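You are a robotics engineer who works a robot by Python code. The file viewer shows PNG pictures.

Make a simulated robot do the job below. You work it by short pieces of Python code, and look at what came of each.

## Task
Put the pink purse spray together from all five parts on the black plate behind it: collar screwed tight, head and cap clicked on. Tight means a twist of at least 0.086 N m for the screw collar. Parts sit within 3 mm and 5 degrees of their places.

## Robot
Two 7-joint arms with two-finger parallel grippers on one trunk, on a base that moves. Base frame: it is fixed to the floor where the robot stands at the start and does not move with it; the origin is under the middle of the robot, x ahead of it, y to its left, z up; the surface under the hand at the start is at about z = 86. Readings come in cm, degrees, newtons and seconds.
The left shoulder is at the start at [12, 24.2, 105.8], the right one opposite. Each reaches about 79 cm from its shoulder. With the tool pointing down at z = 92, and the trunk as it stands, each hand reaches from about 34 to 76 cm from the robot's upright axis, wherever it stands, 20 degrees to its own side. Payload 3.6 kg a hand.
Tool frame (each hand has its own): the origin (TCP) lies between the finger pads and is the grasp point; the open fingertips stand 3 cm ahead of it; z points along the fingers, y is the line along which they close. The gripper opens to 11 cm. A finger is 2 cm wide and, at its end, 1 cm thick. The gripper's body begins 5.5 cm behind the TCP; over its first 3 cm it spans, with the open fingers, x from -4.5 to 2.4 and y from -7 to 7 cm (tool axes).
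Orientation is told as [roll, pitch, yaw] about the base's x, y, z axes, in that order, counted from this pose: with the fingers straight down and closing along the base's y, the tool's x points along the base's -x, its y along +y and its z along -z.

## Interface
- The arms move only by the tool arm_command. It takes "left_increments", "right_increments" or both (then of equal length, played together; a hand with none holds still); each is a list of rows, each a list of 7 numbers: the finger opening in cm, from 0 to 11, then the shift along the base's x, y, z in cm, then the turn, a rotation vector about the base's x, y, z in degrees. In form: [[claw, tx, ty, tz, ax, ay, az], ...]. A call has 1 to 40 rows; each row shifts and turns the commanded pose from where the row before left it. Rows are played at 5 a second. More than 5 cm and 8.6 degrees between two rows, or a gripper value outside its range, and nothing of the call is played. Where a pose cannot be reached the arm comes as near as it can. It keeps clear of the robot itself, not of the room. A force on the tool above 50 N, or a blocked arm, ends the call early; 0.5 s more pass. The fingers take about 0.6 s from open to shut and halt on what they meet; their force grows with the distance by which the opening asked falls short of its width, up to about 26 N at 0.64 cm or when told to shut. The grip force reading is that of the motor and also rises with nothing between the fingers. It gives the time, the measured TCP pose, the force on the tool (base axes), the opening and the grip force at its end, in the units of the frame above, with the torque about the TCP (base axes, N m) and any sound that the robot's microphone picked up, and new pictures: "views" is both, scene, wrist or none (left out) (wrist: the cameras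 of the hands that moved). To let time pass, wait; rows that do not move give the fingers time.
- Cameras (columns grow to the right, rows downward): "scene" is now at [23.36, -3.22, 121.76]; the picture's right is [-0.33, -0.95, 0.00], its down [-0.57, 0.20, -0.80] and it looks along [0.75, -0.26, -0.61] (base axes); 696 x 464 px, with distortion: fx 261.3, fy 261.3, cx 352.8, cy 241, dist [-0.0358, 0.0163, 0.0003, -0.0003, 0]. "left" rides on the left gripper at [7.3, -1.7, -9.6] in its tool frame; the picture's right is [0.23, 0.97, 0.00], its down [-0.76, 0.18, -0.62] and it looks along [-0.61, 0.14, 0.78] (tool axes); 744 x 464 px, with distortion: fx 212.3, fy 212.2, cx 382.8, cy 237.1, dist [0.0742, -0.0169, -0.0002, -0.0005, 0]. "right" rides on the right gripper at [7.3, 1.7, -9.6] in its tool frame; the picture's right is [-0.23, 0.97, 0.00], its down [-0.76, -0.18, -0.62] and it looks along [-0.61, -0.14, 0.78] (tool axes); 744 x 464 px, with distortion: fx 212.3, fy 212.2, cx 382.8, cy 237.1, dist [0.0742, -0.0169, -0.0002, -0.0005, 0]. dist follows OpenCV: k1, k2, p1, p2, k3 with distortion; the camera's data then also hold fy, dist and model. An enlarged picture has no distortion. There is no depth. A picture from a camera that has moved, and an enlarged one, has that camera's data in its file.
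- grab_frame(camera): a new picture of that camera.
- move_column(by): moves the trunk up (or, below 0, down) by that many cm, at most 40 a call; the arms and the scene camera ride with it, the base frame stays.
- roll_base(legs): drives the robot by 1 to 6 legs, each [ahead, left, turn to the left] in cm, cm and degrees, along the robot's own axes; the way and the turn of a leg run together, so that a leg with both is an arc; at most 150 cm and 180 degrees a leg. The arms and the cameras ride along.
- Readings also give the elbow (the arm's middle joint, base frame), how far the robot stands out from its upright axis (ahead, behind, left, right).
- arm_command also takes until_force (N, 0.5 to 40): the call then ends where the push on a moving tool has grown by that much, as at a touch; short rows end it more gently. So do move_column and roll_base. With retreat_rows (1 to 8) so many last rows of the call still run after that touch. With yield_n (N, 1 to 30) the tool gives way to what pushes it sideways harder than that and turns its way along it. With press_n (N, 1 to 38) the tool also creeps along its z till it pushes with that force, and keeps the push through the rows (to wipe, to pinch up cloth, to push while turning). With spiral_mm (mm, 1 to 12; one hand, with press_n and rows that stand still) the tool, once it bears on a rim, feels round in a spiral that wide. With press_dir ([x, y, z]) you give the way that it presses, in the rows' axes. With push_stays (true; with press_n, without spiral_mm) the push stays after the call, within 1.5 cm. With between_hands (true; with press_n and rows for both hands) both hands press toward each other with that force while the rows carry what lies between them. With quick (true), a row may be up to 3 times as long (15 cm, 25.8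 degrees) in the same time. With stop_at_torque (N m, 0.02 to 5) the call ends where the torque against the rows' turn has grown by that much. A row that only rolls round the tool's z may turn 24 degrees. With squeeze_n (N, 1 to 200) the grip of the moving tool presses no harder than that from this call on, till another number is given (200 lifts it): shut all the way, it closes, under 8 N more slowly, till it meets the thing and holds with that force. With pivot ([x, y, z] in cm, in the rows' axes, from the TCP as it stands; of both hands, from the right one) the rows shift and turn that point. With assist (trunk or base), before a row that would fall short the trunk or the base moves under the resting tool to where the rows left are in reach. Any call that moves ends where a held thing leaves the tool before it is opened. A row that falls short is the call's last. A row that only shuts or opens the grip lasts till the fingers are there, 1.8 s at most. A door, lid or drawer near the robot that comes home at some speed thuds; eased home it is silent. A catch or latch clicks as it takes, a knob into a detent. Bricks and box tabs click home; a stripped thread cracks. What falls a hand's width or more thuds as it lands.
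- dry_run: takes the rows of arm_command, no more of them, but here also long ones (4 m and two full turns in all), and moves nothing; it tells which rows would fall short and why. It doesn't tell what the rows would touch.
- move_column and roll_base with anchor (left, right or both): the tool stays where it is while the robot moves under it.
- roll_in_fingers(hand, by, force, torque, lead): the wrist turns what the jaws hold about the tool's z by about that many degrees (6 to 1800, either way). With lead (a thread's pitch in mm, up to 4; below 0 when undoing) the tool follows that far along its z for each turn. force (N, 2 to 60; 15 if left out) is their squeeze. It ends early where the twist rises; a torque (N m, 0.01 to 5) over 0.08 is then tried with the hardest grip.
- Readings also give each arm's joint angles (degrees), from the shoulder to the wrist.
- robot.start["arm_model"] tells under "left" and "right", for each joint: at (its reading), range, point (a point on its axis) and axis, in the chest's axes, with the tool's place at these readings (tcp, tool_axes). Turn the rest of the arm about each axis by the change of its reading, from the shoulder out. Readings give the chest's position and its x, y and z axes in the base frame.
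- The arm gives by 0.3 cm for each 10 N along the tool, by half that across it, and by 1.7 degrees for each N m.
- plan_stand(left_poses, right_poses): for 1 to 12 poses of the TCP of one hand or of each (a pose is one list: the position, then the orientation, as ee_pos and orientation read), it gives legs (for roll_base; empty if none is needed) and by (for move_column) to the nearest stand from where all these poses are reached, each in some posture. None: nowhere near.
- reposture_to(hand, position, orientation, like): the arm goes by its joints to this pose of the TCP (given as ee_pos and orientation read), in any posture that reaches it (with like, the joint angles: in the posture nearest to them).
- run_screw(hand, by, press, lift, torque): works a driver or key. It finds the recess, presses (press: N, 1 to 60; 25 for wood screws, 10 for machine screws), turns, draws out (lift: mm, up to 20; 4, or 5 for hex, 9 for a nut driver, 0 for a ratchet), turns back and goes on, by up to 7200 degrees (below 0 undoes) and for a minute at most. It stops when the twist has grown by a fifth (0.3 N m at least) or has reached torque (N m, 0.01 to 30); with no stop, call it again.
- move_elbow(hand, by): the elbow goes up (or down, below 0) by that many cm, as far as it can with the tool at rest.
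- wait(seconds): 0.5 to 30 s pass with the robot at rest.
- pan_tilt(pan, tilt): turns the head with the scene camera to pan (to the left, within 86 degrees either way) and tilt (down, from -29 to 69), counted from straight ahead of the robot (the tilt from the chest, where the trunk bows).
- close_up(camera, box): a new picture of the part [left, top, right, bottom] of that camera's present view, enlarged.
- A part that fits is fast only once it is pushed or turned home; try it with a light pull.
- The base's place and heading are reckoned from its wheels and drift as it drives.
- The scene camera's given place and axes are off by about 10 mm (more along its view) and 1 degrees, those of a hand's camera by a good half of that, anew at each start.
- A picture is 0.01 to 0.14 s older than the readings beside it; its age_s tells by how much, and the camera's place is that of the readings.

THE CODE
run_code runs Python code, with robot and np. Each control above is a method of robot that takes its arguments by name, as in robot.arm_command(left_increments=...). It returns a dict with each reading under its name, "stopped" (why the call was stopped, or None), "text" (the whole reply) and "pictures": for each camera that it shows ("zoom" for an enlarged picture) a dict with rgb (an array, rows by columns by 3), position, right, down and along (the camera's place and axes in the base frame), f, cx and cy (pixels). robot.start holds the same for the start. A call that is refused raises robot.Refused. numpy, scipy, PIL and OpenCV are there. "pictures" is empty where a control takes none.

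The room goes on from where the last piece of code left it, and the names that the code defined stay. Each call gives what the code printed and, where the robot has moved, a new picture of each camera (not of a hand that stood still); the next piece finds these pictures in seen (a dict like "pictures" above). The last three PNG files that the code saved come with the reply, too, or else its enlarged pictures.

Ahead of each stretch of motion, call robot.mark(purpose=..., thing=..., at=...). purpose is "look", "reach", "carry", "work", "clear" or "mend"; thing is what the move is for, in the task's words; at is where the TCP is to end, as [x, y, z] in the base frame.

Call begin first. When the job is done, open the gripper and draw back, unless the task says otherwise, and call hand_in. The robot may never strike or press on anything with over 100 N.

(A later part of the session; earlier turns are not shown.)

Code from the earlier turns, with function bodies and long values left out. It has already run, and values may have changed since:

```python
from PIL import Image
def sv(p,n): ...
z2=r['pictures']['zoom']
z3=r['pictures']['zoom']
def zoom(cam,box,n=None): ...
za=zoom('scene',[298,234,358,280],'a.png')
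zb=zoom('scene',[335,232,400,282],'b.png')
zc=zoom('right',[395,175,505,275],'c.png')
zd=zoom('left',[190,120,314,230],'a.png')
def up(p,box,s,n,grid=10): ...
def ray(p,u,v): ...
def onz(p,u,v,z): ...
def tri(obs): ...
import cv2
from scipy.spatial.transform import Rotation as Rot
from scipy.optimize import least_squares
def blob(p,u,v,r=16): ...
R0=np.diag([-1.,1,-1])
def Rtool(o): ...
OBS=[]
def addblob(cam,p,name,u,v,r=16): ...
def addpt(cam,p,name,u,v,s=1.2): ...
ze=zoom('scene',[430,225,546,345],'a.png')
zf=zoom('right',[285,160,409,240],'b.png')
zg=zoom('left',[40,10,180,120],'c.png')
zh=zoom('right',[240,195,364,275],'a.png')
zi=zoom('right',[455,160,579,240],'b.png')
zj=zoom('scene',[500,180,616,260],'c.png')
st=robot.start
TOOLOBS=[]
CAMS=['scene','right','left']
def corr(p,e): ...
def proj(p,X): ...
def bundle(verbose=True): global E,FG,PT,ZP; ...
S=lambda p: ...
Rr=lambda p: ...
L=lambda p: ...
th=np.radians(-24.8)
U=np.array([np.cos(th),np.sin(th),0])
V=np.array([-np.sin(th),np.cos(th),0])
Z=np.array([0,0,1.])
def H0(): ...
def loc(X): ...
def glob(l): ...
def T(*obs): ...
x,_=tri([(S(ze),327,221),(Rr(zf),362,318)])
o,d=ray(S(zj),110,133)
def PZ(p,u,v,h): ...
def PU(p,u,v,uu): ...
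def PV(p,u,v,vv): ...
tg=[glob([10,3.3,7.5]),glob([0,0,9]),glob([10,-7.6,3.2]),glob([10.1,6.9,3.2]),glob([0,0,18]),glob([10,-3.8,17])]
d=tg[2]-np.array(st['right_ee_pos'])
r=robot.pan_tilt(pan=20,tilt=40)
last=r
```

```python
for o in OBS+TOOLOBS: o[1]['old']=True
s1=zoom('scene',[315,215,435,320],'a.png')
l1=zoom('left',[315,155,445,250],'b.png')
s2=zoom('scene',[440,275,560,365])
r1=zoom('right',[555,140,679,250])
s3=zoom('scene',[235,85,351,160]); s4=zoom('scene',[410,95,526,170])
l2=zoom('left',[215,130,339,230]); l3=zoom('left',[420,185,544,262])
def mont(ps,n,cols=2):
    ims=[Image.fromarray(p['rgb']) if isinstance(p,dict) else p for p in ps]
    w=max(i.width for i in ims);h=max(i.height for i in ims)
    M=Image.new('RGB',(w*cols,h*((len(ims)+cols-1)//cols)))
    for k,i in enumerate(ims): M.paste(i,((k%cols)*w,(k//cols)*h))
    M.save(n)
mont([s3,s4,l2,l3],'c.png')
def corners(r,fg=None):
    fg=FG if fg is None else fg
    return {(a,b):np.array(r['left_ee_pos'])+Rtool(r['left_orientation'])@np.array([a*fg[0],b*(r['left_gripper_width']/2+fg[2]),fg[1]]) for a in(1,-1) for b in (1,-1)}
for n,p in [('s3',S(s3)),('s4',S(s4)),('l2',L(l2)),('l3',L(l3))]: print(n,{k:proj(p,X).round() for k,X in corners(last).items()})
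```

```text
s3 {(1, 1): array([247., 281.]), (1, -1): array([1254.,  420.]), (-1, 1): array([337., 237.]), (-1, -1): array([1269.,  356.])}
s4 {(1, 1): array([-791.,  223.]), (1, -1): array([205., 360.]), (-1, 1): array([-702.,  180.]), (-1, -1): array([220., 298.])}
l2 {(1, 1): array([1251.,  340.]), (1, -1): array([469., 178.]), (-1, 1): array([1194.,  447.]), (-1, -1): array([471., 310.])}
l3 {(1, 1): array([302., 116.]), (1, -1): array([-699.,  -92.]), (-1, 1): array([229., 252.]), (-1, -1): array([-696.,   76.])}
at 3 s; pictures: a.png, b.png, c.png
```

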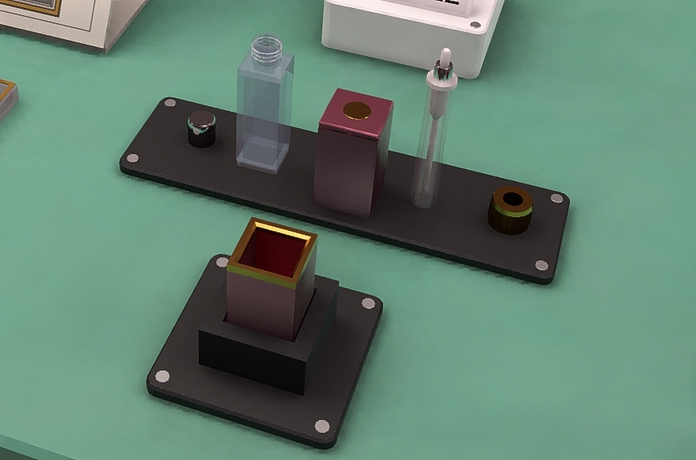

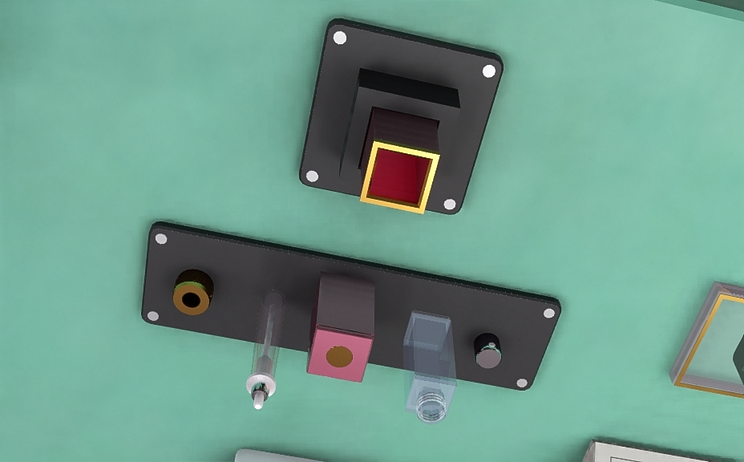

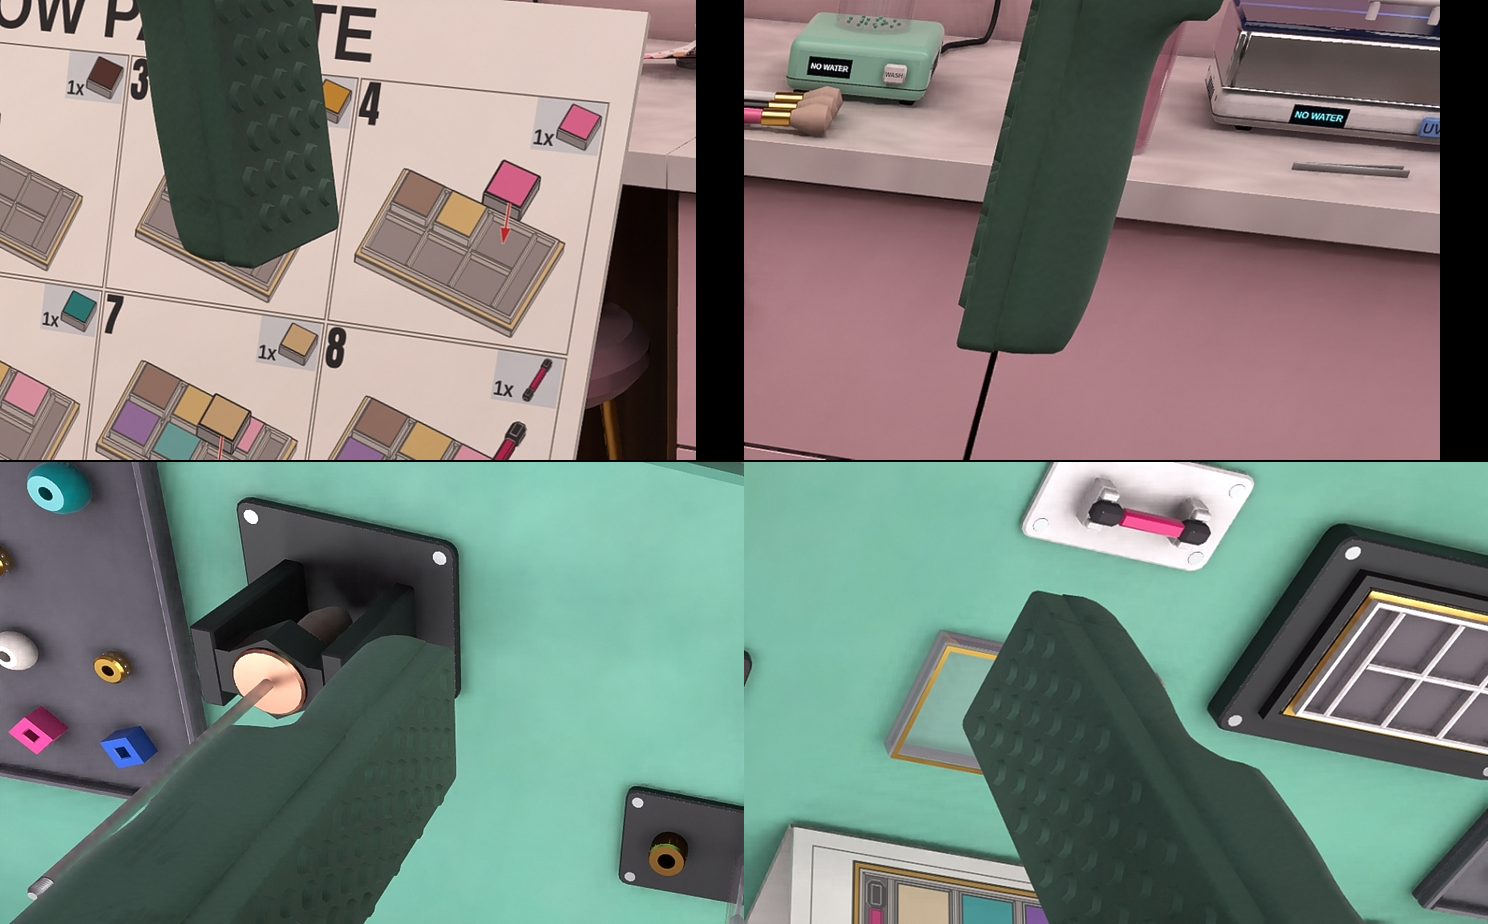

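```python
def auto(cam,p,station,skip=(),tol=25,verbose=True):
    p['st']=station
    q=corr(p,E[cam]); H,W=p['rgb'].shape[:2]
    im=p['rgb'].astype(float); g=np.minimum(im[...,0],im[...,2])-np.clip(im[...,1]-im[...,0],0,None)*1.5
    out=[]
    for n in [k for k in PT if len(k)==3 and k[0] in 'PHQ' and k not in skip]:
        X=PT[n]; 
        if (X-q['position'])@q['along']<3: continue
        u,v=proj(q,X)
        ring=proj(q,X+0.24*np.array([[np.cos(a),np.sin(a),0] for a in np.linspace(0,2*np.pi,24,endpoint=False)]))
        area=cv2.contourArea(ring.astype(np.float32)); rad=np.abs(ring-[u,v]).max()
        if not(rad<u<W-rad and rad<v<H-rad): continue
        nn,l,stt,c=cv2.connectedComponentsWithStats((g>(105 if cam=='scene' else 125)).astype(np.uint8))
        best=None
        for k in range(1,nn):
            dd=np.hypot(*(c[k]-[u,v]))
            if dd<tol and 0.72<stt[k,4]/area<1.45 and (best is None or dd<best[0]): best=(dd,k)
        if best:
            b=blob(p,*c[best[1]],r=int(rad*1.5)+3); OBS.append((cam,p,n,b[0],b[1],0.5)); out.append((n,round(b[0]-u,1),round(b[1]-v,1),round(b[2]/area,2)))
    if verbose: print(cam,[(a,float(b),float(c),float(d)) for a,b,c,d in out])
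auto('scene',s1,'s1',skip=['Hfl']);auto('scene',s2,'s1');auto('left',l1,'l1');auto('left',l2,'l1');auto('right',r1,'r1')
for p in (s3,s4): p['st']='s1'
l3['st']='l1'
for cam,p,s,u,v in [('left',l2,(1,-1),452,185),('left',l2,(-1,-1),457,316),('left',l3,(1,1),289,127),('left',l3,(-1,1),217,262),('scene',s3,(1,1),251,269),('scene',s3,(-1,1),340,226),('scene',s4,(1,-1),212,350)]:
    TOOLOBS.append((cam,p,s,u,v,np.array(last['left_ee_pos']),last['left_orientation'],last['left_gripper_width']))
for o in OBS+TOOLOBS:
    if o[1].get('old'): o[1]['st']=o[0][0]+'0'
ST={}
def bundle(verbose=True):
    global E,PT,FG,ZP,ST,U,V,ODO,YAW
    names=sorted({o[2] for o in OBS}); sts=sorted({o[1]['st'] for o in OBS})
    x0=np.concatenate([E[c] for c in CAMS]+[FG,[ZP],np.zeros(3)]+[PT[n] for n in names]+[ST.get(s,np.zeros(6)) for s in sts])
    k=25+3*len(names)
    groups={}
    for o in OBS: groups.setdefault(id(o[1]),[]).append(o)
    def res(x):
        e={c:x[6*i:6*i+6] for i,c in enumerate(CAMS)}; fg=x[18:21]; zp=x[21]; od=x[22:25]; P=dict(zip(names,x[25:k].reshape(-1,3))); SS=dict(zip(sts,x[k:].reshape(-1,6)))
        Ro=Rot.from_euler('z',od[2],degrees=True).as_matrix(); to=np.array([od[0],od[1],0])
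        r=[]
        for g in groups.values():
            c,p=g[0][:2]; q=corr(p,e[c]+SS[p['st']]); X=np.array([P[o[2]] for o in g])
            if p.get('old'): X=X@Ro.T+to
            r+=list(((proj(q,X)-[[o[3],o[4]] for o in g])/np.array([[o[5]] for o in g])).ravel())
        for c,p,s,u,v,pos,ori,w in TOOLOBS:
            X=pos+Rtool(ori)@np.array([s[0]*fg[0],s[1]*(w/2+fg[2]),fg[1]]); r+=list((proj(corr(p,e[c]),X)-[u,v])/(2.5 if c!='scene' else 6))
        r+=list(e['scene']/[.6,.6,1,.6,.6,.6])+list(e['right']/[.35,.35,.55,.35,.35,.35])+list(e['left']/[.35,.35,.55,.35,.35,.35])
        r+=list((fg-[1,3,0])/[.1,.1,.1])+list(od/[.3,.3,.5])
        r+=[(P[n][2]-zp)/0.01 for n in names if n[0] in 'PHQ' and len(n)==3]
        for s in sts: r+=list(SS[s]/[.03,.03,.03,.07,.07,.07])
        return np.array(r)
    s=least_squares(res,x0,max_nfev=15); x=s.x
    sd=np.sqrt(np.diag(np.linalg.inv(s.jac.T@s.jac)))
    E={c:x[6*i:6*i+6] for i,c in enumerate(CAMS)};FG=x[18:21];ZP=x[21];ODO=x[22:25];PT=dict(zip(names,x[25:k].reshape(-1,3)));ST=dict(zip(sts,x[k:].reshape(-1,6)))
    d=PT['Pnl']+PT['Pfl']-PT['Pnr']-PT['Pfr']; d[2]=0; V=d/np.linalg.norm(d); U=np.cross(V,Z); YAW=np.degrees(np.arctan2(V[1],V[0]))
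    if verbose: print('cost',round(s.cost,1),len(s.fun),'E',E,'FG',FG,'ZP',round(ZP,3),round(sd[21],3),'odo',ODO,'H0',H0(),sd[25:28],'yaw',round(YAW,2),'len',round(np.linalg.norm(d)/2,3))
bundle()
S=lambda p:corr(p,E['scene']+ST.get(p.get('st'),0)); Rr=lambda p:corr(p,E['right']+ST.get(p.get('st'),0)); L=lambda p:corr(p,E['left']+ST.get(p.get('st'),0))
print('collar',T((S(s1),512.5,198.5),(L(l1),191,299.5)))
print('cap',T((S(s1),357,110),(L(l1),339.5,356)))
print('head',T((S(s1),201,118.5),(L(l1),488,357.5)))
print('neck',T((S(s1),266,44),(L(l1),431,409)))
print('pump',T((S(s1),446,51),(L(l1),258.5,404.5)))
print('vial',[PZ(L(l1),*q,5.4) for q in [(413,374),(457,379),(448,416),(405,411)]])
print('body',[PZ(L(l1),*q,5.0) for q in [(374,141),(440,153),(423,214),(359,202)]])
```

```text
scene [('Hfr', -6.7, -0.9, 1.34), ('Hnl', -6.6, -0.2, 1.26), ('Hnr', -6.6, -0.8, 1.3), ('Pfl', -6.6, -0.4, 1.39), ('Pfr', -7.0, -1.1, 1.42), ('Pnl', -6.5, -0.2, 1.34), ('Pnr', -6.9, -1.3, 1.34)]
scene [('Qfl', -8.5, -2.5, 1.32), ('Qnl', -8.5, -2.9, 1.3), ('Qnr', -9.5, -4.0, 1.27)]
left [('Hfl', 0.8, -0.6, 1.26), ('Hfr', 0.7, -0.3, 1.23), ('Hnl', 0.7, -1.0, 1.23), ('Hnr', 0.5, -0.6, 1.22), ('Pfl', 1.2, -0.6, 1.3), ('Pfr', 0.9, 0.3, 1.29), ('Pnl', 1.0, -0.8, 1.27), ('Pnr', 0.7, 0.2, 1.31)]
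left [('Pfr', 0.8, 0.2, 1.3), ('Pnr', 0.7, 0.2, 1.29), ('Qnl', 0.0, 0.5, 1.25), ('Qnr', -0.0, 1.0, 1.27)]
right [('Hfr', 8.4, -0.1, 1.33), ('Hnl', 9.8, -1.7, 1.29), ('Hnr', 8.5, -1.1, 1.31), ('Pfl', 10.6, 0.1, 1.45), ('Pnl', 10.7, -0.5, 1.4)]
cost 14.8 221 E {'scene': array([-0.25 , -0.347,  0.499,  1.034,  0.59 , -1.033]), 'right': array([-0.579,  0.492, -0.258,  0.115, -0.296,  0.255]), 'left': array([-0.087,  0.115,  0.221, -0.249, -0.093,  0.166])} FG [0.979 3.037 0.055] ZP 86.591 0.133 odo [ 0.009 -0.027 -0.179] H0 [ 51.795 -10.136  86.591] [0.105 0.062 0.133] yaw 65.48 len 18.785
collar (array([ 9.966, -7.581,  1.301]), [0.01, 0.01])
cap (array([ 9.142, -0.576,  4.74 ]), [0.02, 0.02])
head (array([10.161,  6.912,  1.275]), [0.01, 0.01])
neck (array([9.683, 3.72 , 6.663]), [0.0, 0.0])
pump (array([ 9.868, -3.783,  8.165]), [0.02, 0.02])
vial [array([8.906, 2.745, 5.4  ]), array([8.747, 4.724, 5.4  ]), array([10.907,  4.885,  5.4  ]), array([11.052,  2.894,  5.4  ])]
body [array([-1.335, -1.277,  5.   ]), array([-1.413,  1.303,  5.   ]), array([1.285, 1.305, 5.   ]), array([ 1.326, -1.302,  5.   ])]
at 3 s; pictures: none, as the robot has not moved
```

```python
from scipy.interpolate import PchipInterpolator
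def pos(): return np.array(last['left_ee_pos'])
def brief(r):
    print({k:r[k] for k in ['clock','stopped','left_ee_pos','left_orientation','left_contact_force','left_torque','left_gripper_width','left_grip_force','left_joint angles','left_elbow'] if k in r})
    known=('clock','left_','right_','trunk travel','robot x','stands out','chest ','head pan')
    for ln in r['text'].split('\n'):
        if not ln.startswith(known) or 'mean' in ln: print('  >>',ln)
def cmd(rows,**k):
    global last
    last=robot.arm_command(left_increments=[[float(a) for a in r] for r in rows],**k); brief(last); return last
def path(wps,ori=None,claw=None,claw0=None,step=3.0,n=None,rad=2.0,cl=(0,1),rt=(0,1)):
    P=[pos()]+[np.array(w,float) for w in wps]
    pts=[P[0]]
    for i in range(1,len(P)-1):
        a,b,c=P[i-1],P[i],P[i+1]; la,lc=np.linalg.norm(a-b),np.linalg.norm(c-b)
        a2=b+(a-b)/la*min(rad,la*.5); c2=b+(c-b)/lc*min(rad,lc*.5)
        pts+=[(1-t)**2*a2+2*t*(1-t)*b+t*t*c2 for t in np.linspace(0,1,12)]
    pts=np.array(pts+[P[-1]]); s=np.r_[0,np.cumsum(np.linalg.norm(np.diff(pts,axis=0),axis=1)+1e-9)]
    rv=np.zeros(3) if ori is None else np.degrees((Rot.from_euler('xyz',ori,degrees=True)*Rot.from_euler('xyz',last['left_orientation'],degrees=True).inv()).as_rotvec())
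    if n is None: n=int(max(np.ceil(1.5*s[-1]/step),np.ceil(1.5*np.linalg.norm(rv)/8.3/(rt[1]-rt[0])),3))
    t=np.linspace(0,1,n+1); w=3*t**2-2*t**3
    Q=np.stack([np.interp(w*s[-1],s,pts[:,i]) for i in range(3)],1)
    c0=claw if claw0 is None else claw0
    wc=np.clip((w-cl[0])/(cl[1]-cl[0]),0,1); wr=np.clip((w-rt[0])/(rt[1]-rt[0]),0,1)
    return [[c0+(claw-c0)*wc[i+1],*(Q[i+1]-Q[i]),*(rv*(wr[i+1]-wr[i]))] for i in range(n)]
tgt=glob([10.1,3.83,11.5])
rows=path([glob([10.1,3.83,17]),tgt],ori=[0,0,YAW],claw=4.5,claw0=11,rad=6)
print(len(rows),robot.dry_run(left_increments=rows)['text'])
robot.mark(purpose='reach',thing='glass vial of the purse spray',at=list(glob([10.1,3.83,7.6])))
cmd(rows);print(tgt)
```

```text
17 every row is in reach
{'clock': 7.7, 'stopped': None, 'left_ee_pos': [62.62, -10.84, 98.17], 'left_orientation': [0.2, 0.1, 65.4], 'left_contact_force': [-0.6, 0.3, 0.4], 'left_torque': [-0.02, -0.03, 0.0], 'left_gripper_width': 4.6, 'left_grip_force': 0.2, 'left_joint angles': [121.8, 26.7, -94.3, 74.5, -117.5, 118.9, -82.2], 'left_elbow': [51.44, 15.59, 113.3]}
  >> left joints allow a turn about the tool's z of: [90.0, -270.0]
[ 62.574 -10.843  98.091]
at 8 s; pictures: scene, left
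```

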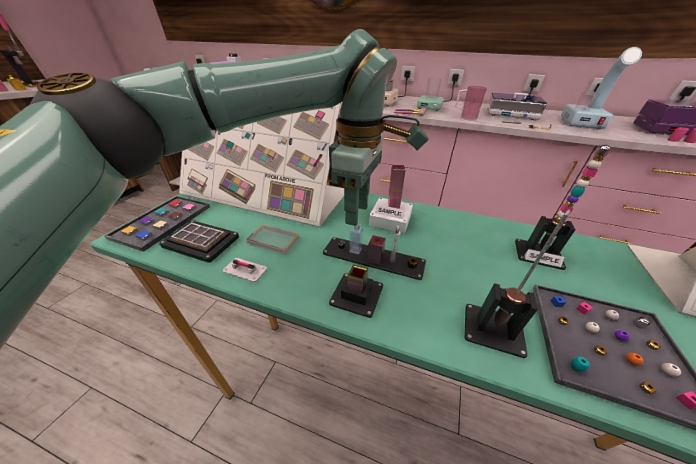

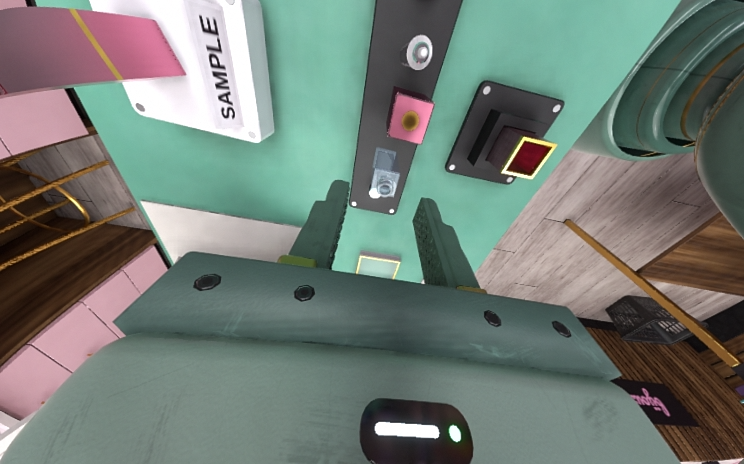

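```python
l4=zoom('left',[322,145,446,230]); l5=zoom('left',[435,72,575,192]); l6=zoom('left',[350,20,480,150]); s5=zoom('scene',[310,195,430,285])
auto('left',l4,'l2');auto('left',l5,'l2',skip=['Hnl']);l6['st']='l2';auto('scene',s5,'s2',skip=['Hfl'])
bundle()
from PIL import ImageDraw
def over(p,q,curves,box=None,s=2,cols=None):
    H,W=p['rgb'].shape[:2]; box=box or (0,0,W,H)
    im=Image.fromarray(p['rgb']).crop(box).resize(((box[2]-box[0])*s,(box[3]-box[1])*s),Image.BICUBIC); d=ImageDraw.Draw(im)
    for k,c in enumerate(curves):
        uv=(proj(q,np.array(c))+0.5-box[:2])*s
        for x,y in uv: d.ellipse([x-1,y-1,x+1,y+1],fill=(cols[k] if cols else (255,0,0)))
    g=20 if s>=2 else 50
    for x in range((box[0]//g+1)*g,box[2],g):
        X=(x+0.5-box[0])*s; d.line([X,0,X,6],fill=(255,255,0)); d.text((X-8,7),str(x),fill=(255,255,0))
    for y in range((box[1]//g+1)*g,box[3],g):
        Y=(y+0.5-box[1])*s; d.line([0,Y,6,Y],fill=(255,255,0)); d.text((8,Y-5),str(y),fill=(255,255,0))
    return im
def sq(c,w,h,a=0,n=4):
    R=Rot.from_euler('z',a,degrees=True).as_matrix(); k=np.array([[1,1,0],[1,-1,0],[-1,-1,0],[-1,1,0],[1,1,0]])*w/2
    return [glob(np.array([c[0],c[1],h])+R@(k[i]+(k[i+1]-k[i])*t)) for i in range(4) for t in np.arange(n)/n]
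def circ(c,d,h,n=16): return [glob([c[0]+d/2*np.cos(t),c[1]+d/2*np.sin(t),h]) for t in np.arange(n)*2*np.pi/n]
vc=(10.13,3.84)
cur=[sq(vc,1.95,5.45),sq(vc,1.95,0.2),circ(vc,1.25,6.4),list(corners(last).values())]
over(l4,L(l4),cur).save('a.png'); over(s5,S(s5),cur,box=(130,60,430,400),s=3).save('b.png')
mont([over(l5,L(l5),[sq((0,0),2.6,5.0)],box=(300,200,600,440),s=3),over(l6,L(l6),[sq((9.14,-.58),2.6,4.6)],box=(280,30,520,450),s=2)],'c.png')
print({k:proj(L(l4),X).round() for k,X in corners(last).items()})
```

```text
left [('Pfl', -6.4, 2.8, 1.2), ('Pnl', -7.7, 2.3, 1.19)]
left [('Hfl', -8.7, 2.2, 1.22), ('Hfr', -12.1, 4.3, 1.21), ('Hnr', -13.1, 2.8, 1.21)]
scene [('Pfl', -0.6, -0.1, 1.4), ('Pnl', -0.6, 0.0, 1.38), ('Pnr', -0.6, -0.2, 1.43)]
cost 19.2 249 E {'scene': array([-0.229, -0.352,  0.498,  1.006,  0.515, -1.035]), 'right': array([-0.583,  0.485, -0.243,  0.09 , -0.284,  0.213]), 'left': array([-0.098,  0.132,  0.21 , -0.211, -0.026,  0.193])} FG [0.979 3.035 0.053] ZP 86.45 0.11 odo [-0.006 -0.064 -0.2  ] H0 [ 51.896 -10.077  86.45 ] [0.037 0.034 0.11 ] yaw 65.53 len 18.849
{(1, 1): array([589., 279.]), (1, -1): array([197., 196.]), (-1, 1): array([537., 411.]), (-1, -1): array([175., 341.])}
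at 8 s; pictures: a.png, b.png, c.png
```

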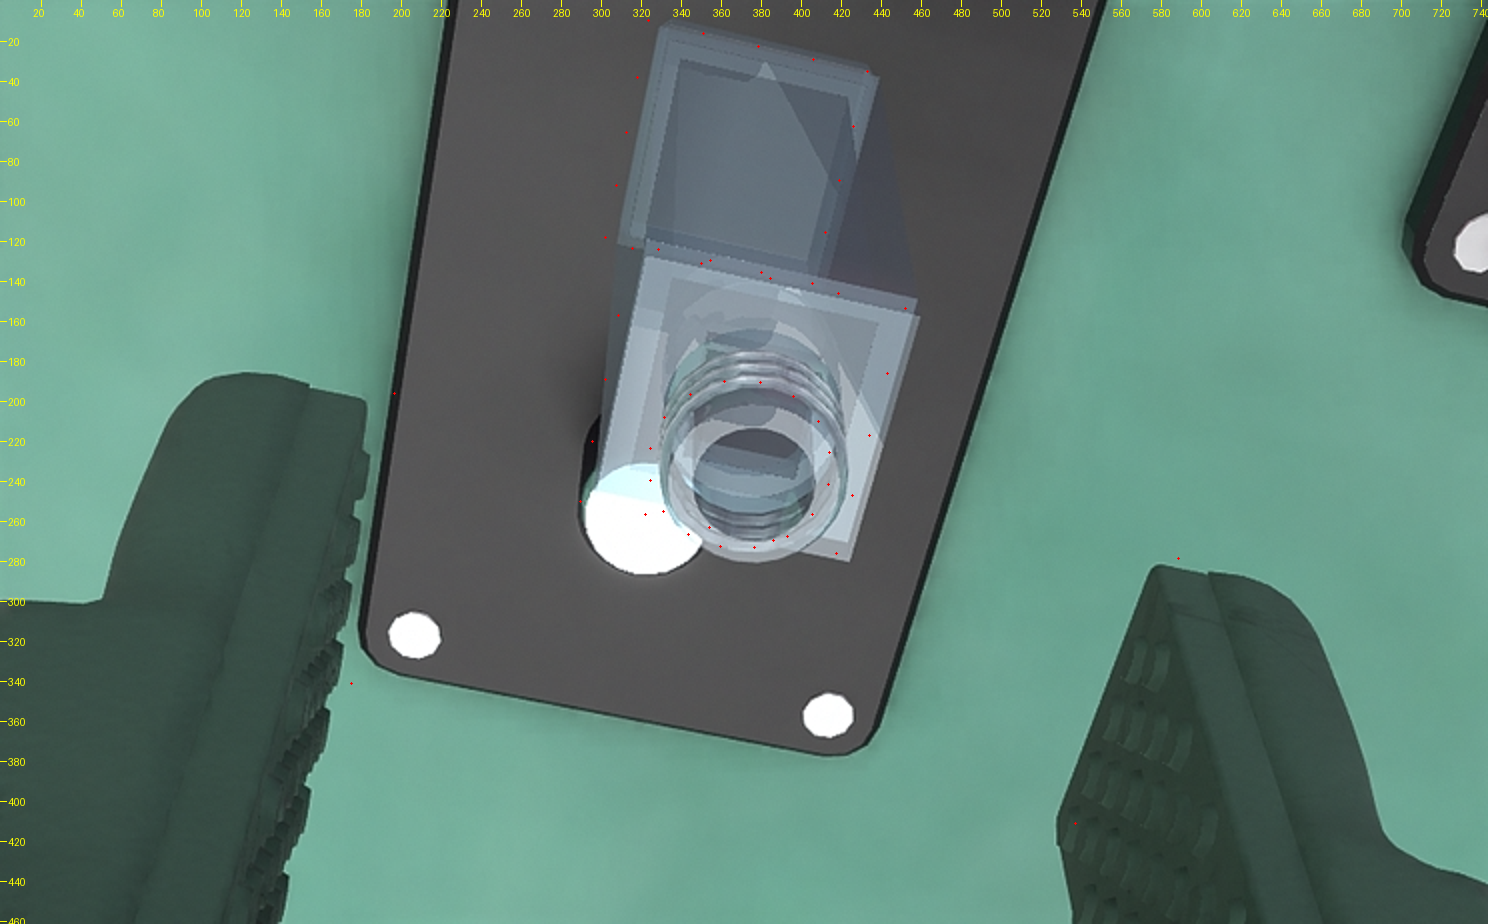

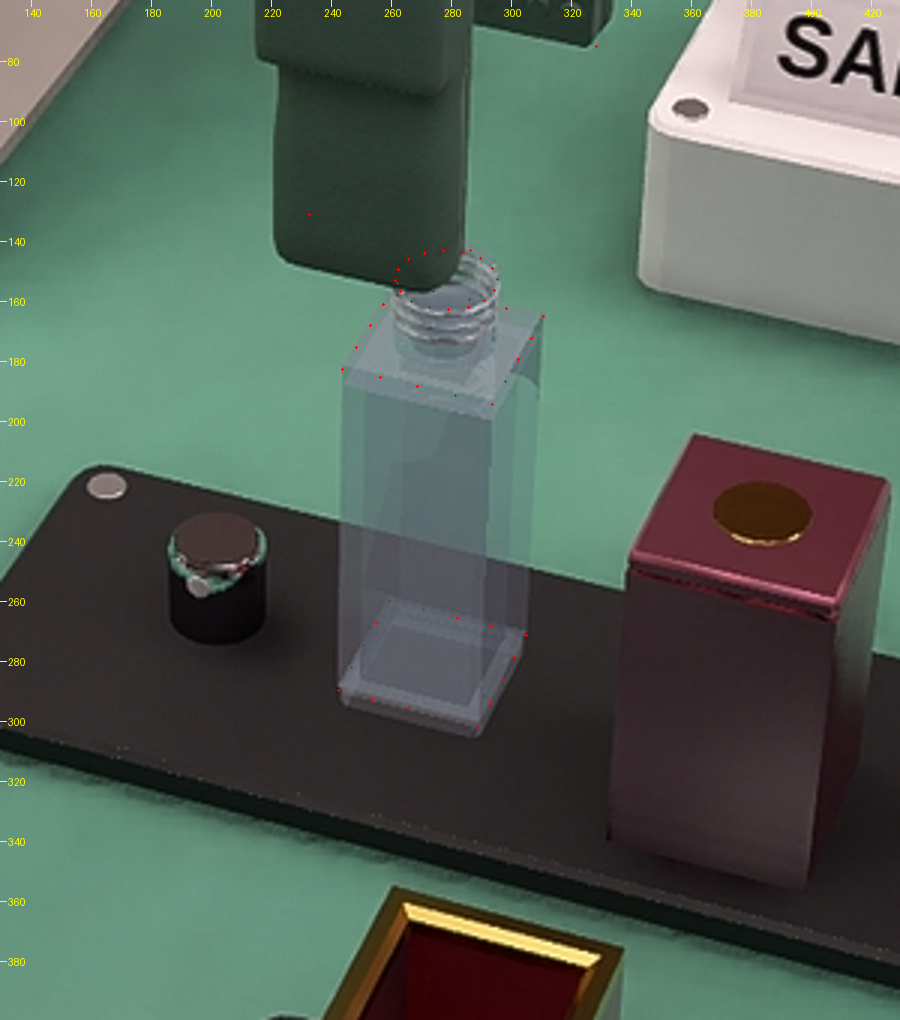

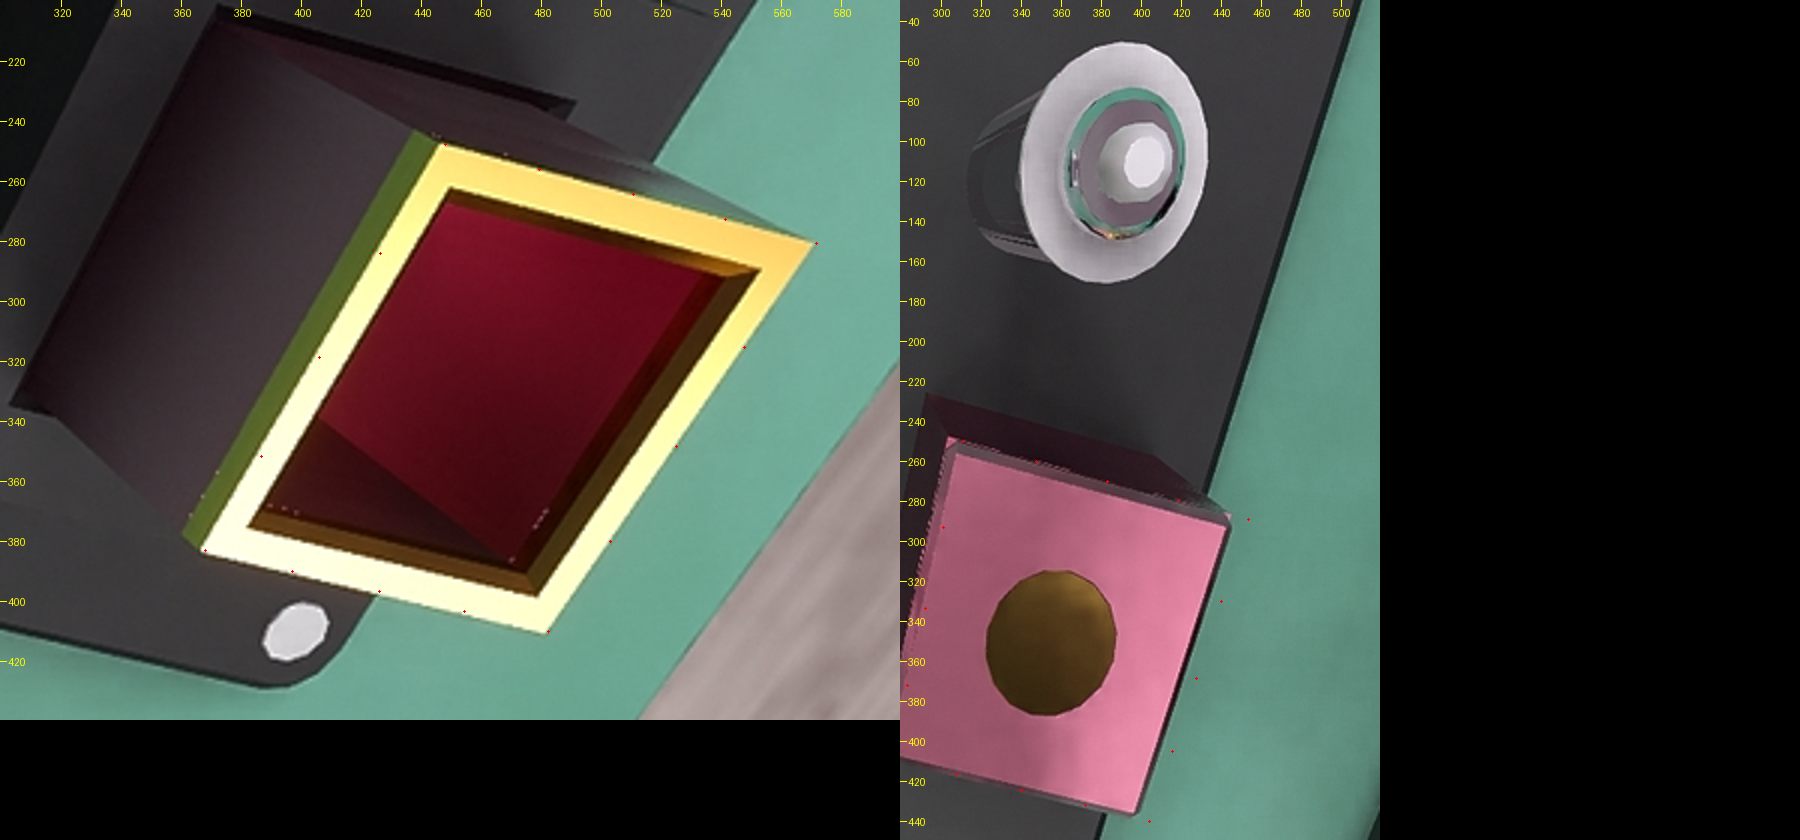

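```python
print(ST)
print({k:proj(corr(l4,E['left']),X).round() for k,X in corners(last).items()})
print('neck',T((L(l4),376.3,239.5),(S(za),298,65.5),(L(l1),431,409)))
print('vial top',T((L(l4),459.5,157.5),(S(za),343,146)),T((L(l4),424,280),(S(za),239,138)),T((L(l4),321.5,127),(S(za),362,85)))
print('vial bot',T((L(l4),438.5,37.5),(S(za),355,354)),T((L(l4),329,12),(S(za),369,292)))
print('cap',T((L(l6),354.7,350.5),(S(s5),383.3,230),(L(l1),339.5,356)))
print('cap corners',[PZ(L(l6),*q,4.62) for q in [(307,255),(442,292),(396,435)]])
print('pump',T((L(l6),401.5,109.5),(S(zb),320,43)),T((L(l6),386.5,110),(S(zb),317,104)))
print('head',T((L(l4),322,258.5),(S(za),158,264)))
print('neck dia',PZ(L(l4),329,239,6.5),PZ(L(l4),423,239,6.5),PZ(L(l4),345.5,241,6.4),PZ(L(l4),407,241,6.4))
print('flange dia',PZ(L(l6),339,110,6.7),PZ(L(l6),433,110,6.7),'ring',PZ(L(l6),363,110,7.2),PZ(L(l6),422,110,7.2),'stem',PZ(L(l6),400,90,8),PZ(L(l6),398,129,8))
def camintool(p,r):
    Rt=Rtool(r['left_orientation']); return Rt.T@(p['position']-r['left_ee_pos']), Rt.T@p['along'], Rt.T@p['right']
print(camintool(l4,last),camintool(zd,st))
over(zb,S(zb),[],box=(260,20,380,220),s=5).save('a.png')
```

```text
{'l0': array([-0.011,  0.012,  0.   , -0.019, -0.043, -0.037]), 'l1': array([ 0.018,  0.019,  0.   , -0.059,  0.075, -0.022]), 'l2': array([ 0.017, -0.003, -0.014,  0.034,  0.01 ,  0.076]), 'r0': array([-0.002, -0.007, -0.001,  0.009,  0.022,  0.008]), 'r1': array([-0.017, -0.004,  0.013,  0.005, -0.045, -0.064]), 's0': array([-0.007,  0.005, -0.006,  0.002, -0.03 ,  0.001]), 's1': array([-0.006,  0.004,  0.01 , -0.008, -0.005,  0.012]), 's2': array([-0.003,  0.001,  0.002, -0.004, -0.012,  0.004])}
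{(1, 1): array([591., 278.]), (1, -1): array([199., 194.]), (-1, 1): array([539., 410.]), (-1, -1): array([177., 340.])}
neck (array([9.987, 3.686, 6.62 ]), [0.13, 0.21, 0.19])
vial top (array([9.085, 2.65 , 5.693]), [0.14, 0.14]) (array([9.087, 4.581, 5.701]), [0.13, 0.13]) (array([11.02 ,  2.642,  5.675]), [0.15, 0.15])
vial bot (array([9.093, 2.628, 0.508]), [0.16, 0.16]) (array([11.015,  2.666,  0.44 ]), [0.14, 0.14])
cap (array([ 9.256, -0.562,  4.676]), [0.02, 0.03, 0.03])
cap corners [array([10.496, -1.801,  4.62 ]), array([ 8.031, -1.799,  4.62 ]), array([8.031, 0.659, 4.62 ])]
pump (array([10.065, -3.962,  8.222]), [0.16, 0.16]) (array([10.057, -3.98 ,  6.742]), [0.15, 0.15])
head (array([10.281,  6.736,  1.407]), [0.13, 0.13])
neck dia [10.662  4.003  6.5  ] [9.406 3.721 6.5  ] [10.426  4.031  6.4  ] [9.597 3.845 6.4  ]
flange dia [10.68  -3.683  6.7  ] [ 9.419 -3.97   6.7  ] ring [10.41  -3.735  7.2  ] [ 9.646 -3.909  7.2  ] stem [10.105 -3.984  8.   ] [10.005 -3.623  8.   ]
(array([ 7.13 , -1.75 , -9.584]), array([-0.608,  0.142,  0.781]), array([0.228, 0.974, 0.   ])) (array([ 7.337, -1.59 , -9.647]), array([-0.608,  0.142,  0.781]), array([0.229, 0.974, 0.001]))
at 8 s; pictures: a.png
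```

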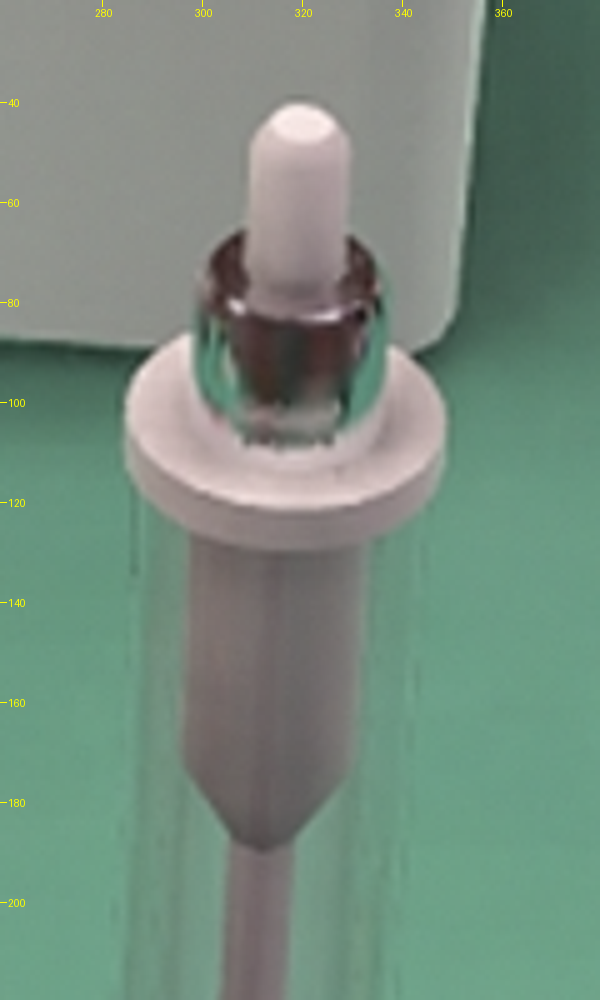

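```python
g=robot.grab_frame(camera='left'); print(g['text']); print(g.keys()); print(g['pictures']['left']['position'],l4['position'],l5['position'],seen['left']['position'])
def mk(cam):
    def f(p):
        q=corr(p,E[cam]+ST.get(p.get('st'),0))
        if p.get('old'):
            Ro=Rot.from_euler('z',ODO[2],degrees=True).as_matrix()
            q['position']=Ro.T@(q['position']-[ODO[0],ODO[1],0])
            for k in('right','down','along'): q[k]=Ro.T@q[k]
        return q
    return f
S,Rr,L=mk('scene'),mk('right'),mk('left')
print('neck',T((L(l4),376.3,239.5),(S(za),298,65.5),(L(l1),431,409)))
print('vial top',T((L(l4),459.5,157.5),(S(za),343,146)),T((L(l4),424,280),(S(za),239,138)),T((L(l4),321.5,127),(S(za),362,85)))
print('vial bot',T((L(l4),438.5,37.5),(S(za),355,354)),T((L(l4),329,12),(S(za),369,292)))
print('pump',T((L(l6),401.5,109.5),(S(zb),319.5,43.5)),T((L(l6),386.5,110),(S(zb),316.5,102)),T((L(l6),394,110),(S(zb),318,74)))
print('head',T((L(l4),322,258.5),(S(za),158,264)))
print('collar',T((S(zb),485,325),(Rr(zc),210,326),(L(zd),188.5,235.5),(L(l1),191,299.5)))
print('pump lower',PU(S(zb),313,168,10.03),PU(S(zb),312,187,10.03),PU(S(zb),304,340,10.03))
```

```text
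taken
dict_keys(['stopped', 'text', 'taken', 'pictures'])
[ 61.28 -18.05 107.76] [ 61.28 -18.05 107.76] [ 61.28 -18.05 107.76] [ 61.28 -18.05 107.76]
neck (array([9.987, 3.686, 6.62 ]), [0.13, 0.21, 0.19])
vial top (array([9.085, 2.65 , 5.693]), [0.14, 0.14]) (array([9.087, 4.581, 5.701]), [0.13, 0.13]) (array([11.02 ,  2.642,  5.675]), [0.15, 0.15])
vial bot (array([9.093, 2.628, 0.508]), [0.16, 0.16]) (array([11.015,  2.666,  0.44 ]), [0.14, 0.14])
pump (array([10.063, -3.958,  8.211]), [0.16, 0.16]) (array([10.062, -3.972,  6.787]), [0.15, 0.15]) (array([10.055, -3.966,  7.481]), [0.15, 0.15])
head (array([10.281,  6.736,  1.407]), [0.13, 0.13])
collar (array([ 9.987, -7.697,  1.329]), [0.24, 0.06, 0.09, 0.1])
pump lower [10.03  -4.127  5.155] [10.03  -4.129  4.661] [10.03  -4.144  0.462]
at 8 s; pictures: none, as the robot has not moved
```

```python
for p in (za,zb,z3): p['old']=True;p['st']='s0'
print(camintool(l1,{'left_ee_pos':[40.32,-8.31,119.07],'left_orientation':[0,.1,-24.5]}), l1['position'],zd['position'])
print('neck',T((L(l4),376.3,239.5),(S(za),298,65.5),(L(l1),431,409)))
print('vial top',T((L(l4),459.5,157.5),(S(za),343,146)),T((L(l4),424,280),(S(za),239,138)),T((L(l4),321.5,127),(S(za),362,85)))
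print('vial bot',T((L(l4),438.5,37.5),(S(za),355,354)),T((L(l4),329,12),(S(za),369,292)))
print('pump',T((L(l6),401.5,109.5),(S(zb),319.5,43.5)),T((L(l6),386.5,110),(S(zb),316.5,102)),T((L(l6),394,110),(S(zb),318,74)))
print('head',T((L(l4),322,258.5),(S(za),158,264)))
print('collar',T((S(zb),485,325),(Rr(zc),210,326),(L(zd),188.5,235.5),(L(l1),191,299.5)))
print('pump lower',PU(S(zb),313,168,10.03),PU(S(zb),312,187,10.03),PU(S(zb),304,340,10.03))
print('tcp',loc(pos()))
for h in (8.6,8.7,8.8): print(h,[PZ(L(l4),*q,h) for q in [(577,280),(183,199),(526.5,411)]],PZ(S(s5),326,76,h))
print(T((L(l4),183,199),(S(s5),326,76)))
```

```text
(array([ 7.251, -1.56 , -9.687]), array([-0.608,  0.139,  0.782]), array([0.224, 0.975, 0.001])) [ 33.09  -6.73 128.77] [ 32.74   7.77 128.78]
neck (array([9.994, 3.817, 6.545]), [0.05, 0.09, 0.13])
vial top (array([9.068, 2.84 , 5.585]), [0.0, 0.0]) (array([9.069, 4.79 , 5.577]), [0.0, 0.0]) (array([11.023,  2.84 ,  5.553]), [0.01, 0.01])
vial bot (array([9.08 , 2.81 , 0.398]), [0.01, 0.01]) (array([11.016,  2.855,  0.319]), [0.01, 0.01])
pump (array([10.052, -3.805,  8.19 ]), [0.0, 0.0]) (array([10.051, -3.819,  6.765]), [0.01, 0.01]) (array([10.043, -3.813,  7.46 ]), [0.0, 0.0])
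head (array([10.279,  6.963,  1.251]), [0.0, 0.0])
collar (array([10.015, -7.619,  1.285]), [0.01, 0.03, 0.02, 0.02])
pump lower [10.03  -3.818  5.109] [10.03  -3.82   4.615] [10.03  -3.834  0.409]
tcp [10.077  3.747 11.72 ]
8.6 [array([7.81 , 2.857, 8.6  ]), array([12.57 ,  2.865,  8.6  ]), array([7.82 , 4.814, 8.6  ])] [12.428  2.853  8.6  ]
8.7 [array([7.842, 2.81 , 8.7  ]), array([12.564,  2.817,  8.7  ]), array([7.852, 4.751, 8.7  ])] [12.275  2.809  8.7  ]
8.8 [array([7.874, 2.762, 8.8  ]), array([12.559,  2.77 ,  8.8  ]), array([7.884, 4.688, 8.8  ])] [12.121  2.765  8.8  ]
(array([12.575,  2.901,  8.508]), [0.01, 0.01])
at 8 s; pictures: none, as the robot has not moved
```

```python
_al=np.array([-0.608,0.142,0.781]);_al/=np.linalg.norm(_al);_ri=np.array([0.228,0.974,0]);_ri-=_al*(_ri@_al);_ri/=np.linalg.norm(_ri)
AC=np.array([_ri,np.cross(_al,_ri),_al]).T; PC=np.array([7.3,-1.7,-9.6])
def fromtcp(p,r):
    p.setdefault('given',np.array(p['position']))
    Rt=Rtool(r['left_orientation']); p['position']=np.array(r['left_ee_pos'])+Rt@PC; p['right'],p['down'],p['along']=(Rt@AC).T; p['tcp']=np.array(r['left_ee_pos']); return p
for p in (zd,zg): fromtcp(p,st)
for p in (l1,l2,l3): fromtcp(p,{'left_ee_pos':[40.32,-8.31,119.07],'left_orientation':[0,.1,-24.5]})
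for p in (l4,l5,l6): fromtcp(p,last)
for cam,p,s,u,v in [('left',l4,(1,1),577,280),('left',l4,(1,-1),183,199),('left',l4,(-1,1),526.5,411),('scene',s5,(1,-1),326,76)]:
    TOOLOBS.append((cam,p,s,u,v,np.array(last['left_ee_pos']),last['left_orientation'],last['left_gripper_width']))
bundle(); print(ST)
def toolpose(p):
    q=L(p); B=np.array([q['right'],q['down'],q['along']]).T; e=E['left']
    Rt=B@(AC@Rot.from_rotvec(np.radians(e[3:])).as_matrix()).T
    return q['position']-Rt@(PC+AC@e[:3]), Rt
t,Rt=toolpose(l4); print(loc(t),loc(pos()),Rot.from_matrix(Rt@R0).as_euler('xyz',degrees=True))
print({k:proj(corr(l4,E['left']),X).round() for k,X in corners(last).items()})
print('vial top',T((L(l4),459.5,157.5),(S(za),343,146)),T((L(l4),424,280),(S(za),239,138)),T((L(l4),321.5,127),(S(za),362,85)))
print(s1['position'],s5['position'])
```

```text
cost 17.2 257 E {'scene': array([-0.265, -0.353,  0.496,  1.02 ,  0.616, -1.008]), 'right': array([-0.577,  0.493, -0.273,  0.128, -0.31 ,  0.287]), 'left': array([ 0.01 ,  0.228,  0.196, -0.193, -0.166,  0.284])} FG [0.979 3.044 0.065] ZP 86.59 0.108 odo [ 0.022  0.027 -0.274] H0 [ 51.798 -10.119  86.59 ] [0.036 0.033 0.109] yaw 65.48 len 18.786
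{'l0': array([-0.021, -0.003,  0.009,  0.008, -0.003, -0.079]), 'l1': array([ 0.01 ,  0.011, -0.015, -0.024, -0.013,  0.066]), 'l2': array([ 0.   ,  0.   ,  0.001,  0.002, -0.   ,  0.002]), 'r0': array([ 0.007, -0.007, -0.006,  0.006,  0.03 ,  0.04 ]), 'r1': array([-0.011, -0.006,  0.011,  0.015, -0.032, -0.072]), 's0': array([-0.01 , -0.001, -0.007,  0.014, -0.017,  0.033]), 's1': array([ 0.   ,  0.   ,  0.005, -0.006,  0.001, -0.013]), 's2': array([-0.001, -0.001, -0.   ,  0.002, -0.004, -0.003])}
[10.145  3.835 11.579] [10.146  3.835 11.58 ] [ 0.201  0.102 65.398]
{(1, 1): array([576., 280.]), (1, -1): array([185., 198.]), (-1, 1): array([526., 411.]), (-1, -1): array([165., 342.])}
vial top (array([9.027, 2.823, 5.572]), [0.0, 0.0]) (array([9.03 , 4.768, 5.561]), [0.0, 0.0]) (array([10.976,  2.823,  5.539]), [0.0, 0.0])
[ 22.37  -6.65 121.31] [ 22.4   -6.66 121.27]
at 8 s; pictures: none, as the robot has not moved
```

```python
VIAL=np.array([10.0,3.8])
cmd(path([glob([*VIAL,7.88])],ori=[0,0,YAW],claw=3.4,claw0=4.5,n=5)); print(loc(pos()))
cmd([[0,0,0,0,0,0,0]],squeeze_n=15); print(loc(pos()))
l7=fromtcp(zoom('left',[322,165,446,265]),last); s6=zoom('scene',[310,195,430,285])
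auto('left',l7,'l3');auto('scene',s6,'s3',skip=['Hfl'])
mont([l7,s6],'a.png')
```

```text
{'clock': 9.1, 'stopped': None, 'left_ee_pos': [62.4, -10.83, 94.53], 'left_orientation': [-0.1, -0.2, 65.4], 'left_contact_force': [-0.4, 0.2, 0.7], 'left_torque': [0.0, -0.05, 0.03], 'left_gripper_width': 3.5, 'left_grip_force': 0.1, 'left_joint angles': [117.6, 27.9, -94.0, 77.6, -118.6, 114.7, -78.2], 'left_elbow': [51.82, 15.87, 111.33]}
  >> left joints allow a turn about the tool's z of: [90.0, -270.0]
[9.941 3.753 7.94 ]
{'clock': 10.5, 'stopped': None, 'left_ee_pos': [62.35, -10.84, 94.52], 'left_orientation': [-0.2, -0.3, 65.4], 'left_contact_force': [-0.2, -0.6, -0.8], 'left_torque': [-0.01, 0.01, 0.01], 'left_gripper_width': 1.91, 'left_grip_force': 15.7, 'left_joint angles': [117.7, 27.9, -94.0, 77.9, -118.7, 114.7, -78.0], 'left_elbow': [51.82, 15.87, 111.33]}
  >> left_mean force: [0.15, 0.18, -0.04]
  >> right_mean force: [-0.07, -0.16, 0.06]
  >> left joints allow a turn about the tool's z of: [90.0, -270.0]
[9.9   3.723 7.93 ]
left [('Hfl', 0.3, 0.9, 1.22), ('Pnl', 0.5, 1.0, 1.21)]
scene [('Pfl', 0.2, 0.0, 1.4), ('Pnl', 0.2, 0.1, 1.34), ('Pnr', 0.3, 0.2, 1.41)]
at 11 s; pictures: scene, left, a.png
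```

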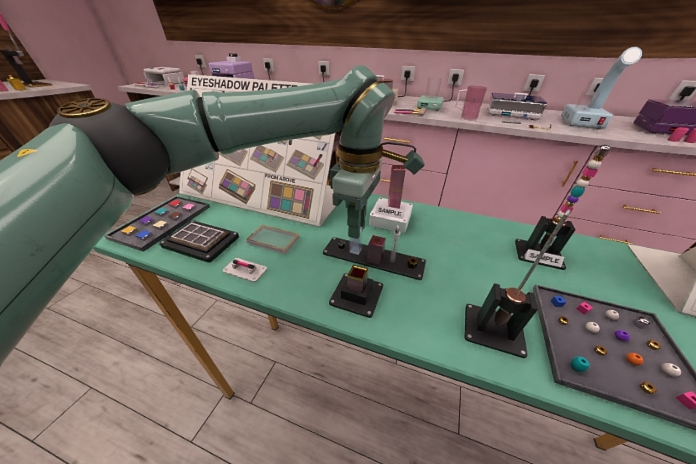

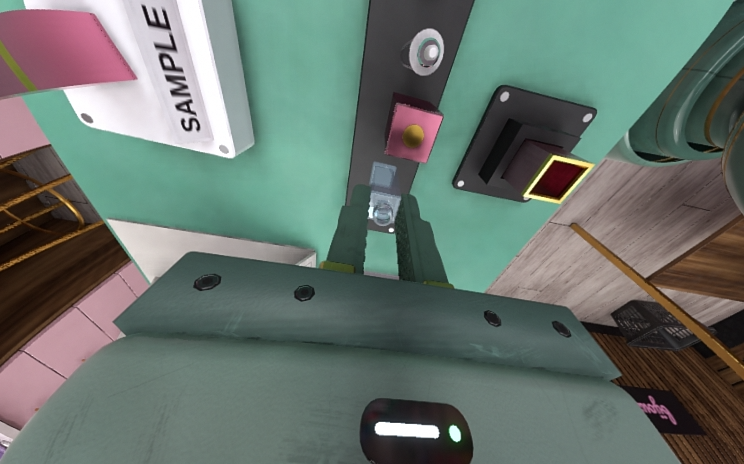

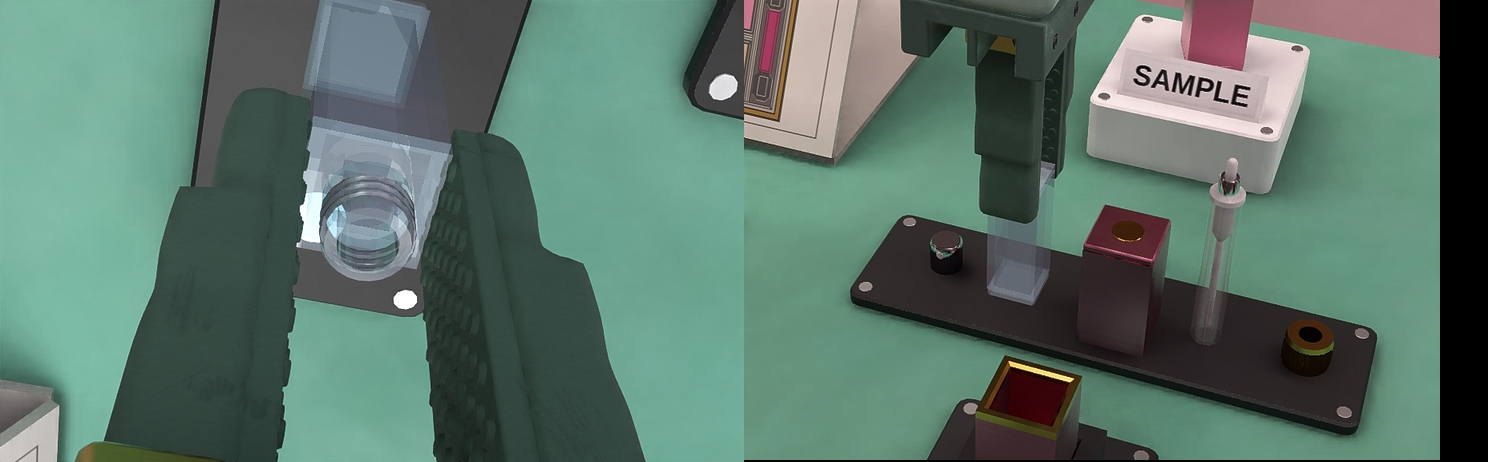

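```python
gv=last; 
robot.mark(purpose='carry',thing='glass vial into the pink purse spray body',at=list(glob([0,0,8.2])))
p0=loc(pos())
cmd(path([glob([p0[0],p0[1],14.6]),glob([0,0,14.6]),glob([0,-0.03,13.4])],ori=[-0.1,-0.15,YAW],claw=0,step=2.6,rad=3)); print(loc(pos()))
def look(tag,lb=(322,135,446,235),sb=(310,215,420,320)):
    a=fromtcp(zoom('left',list(lb)),last); b=zoom('scene',list(sb))
    auto('left',a,'l'+tag);auto('scene',b,'s'+tag,skip=['Hfl']); return a,b
l8,s7=look('4',lb=(315,105,455,225))
mont([l8,s7],'a.png')
```

```text
{'clock': 13.0, 'stopped': None, 'left_ee_pos': [51.79, -10.07, 99.89], 'left_orientation': [-0.2, -0.3, 65.4], 'left_contact_force': [-0.6, 0.2, -0.6], 'left_torque': [-0.02, 0.02, 0.0], 'left_gripper_width': 1.91, 'left_grip_force': 15.6, 'left_joint angles': [123.9, 31.7, -88.8, 100.2, -115.0, 121.0, -61.7], 'left_elbow': [50.98, 18.56, 114.48]}
  >> left joints allow a turn about the tool's z of: [110.0, -260.0]
[-0.027  0.042 13.3  ]
left [('Hfl', 1.1, -0.4, 1.25), ('Hfr', 1.4, 0.3, 1.19), ('Hnl', 0.2, -0.5, 1.2), ('Hnr', 0.3, -0.1, 1.21), ('Pnl', 1.0, -0.5, 1.25)]
scene [('Hfr', -0.1, 0.1, 1.29), ('Hnl', -0.1, 0.1, 1.31), ('Hnr', 0.0, 0.3, 1.31), ('Pfl', -0.1, 0.0, 1.31), ('Pfr', -0.1, 0.0, 1.43), ('Pnl', -0.1, -0.0, 1.44), ('Pnr', -0.0, 0.1, 1.38)]
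at 13 s; pictures: scene, left, a.png
```

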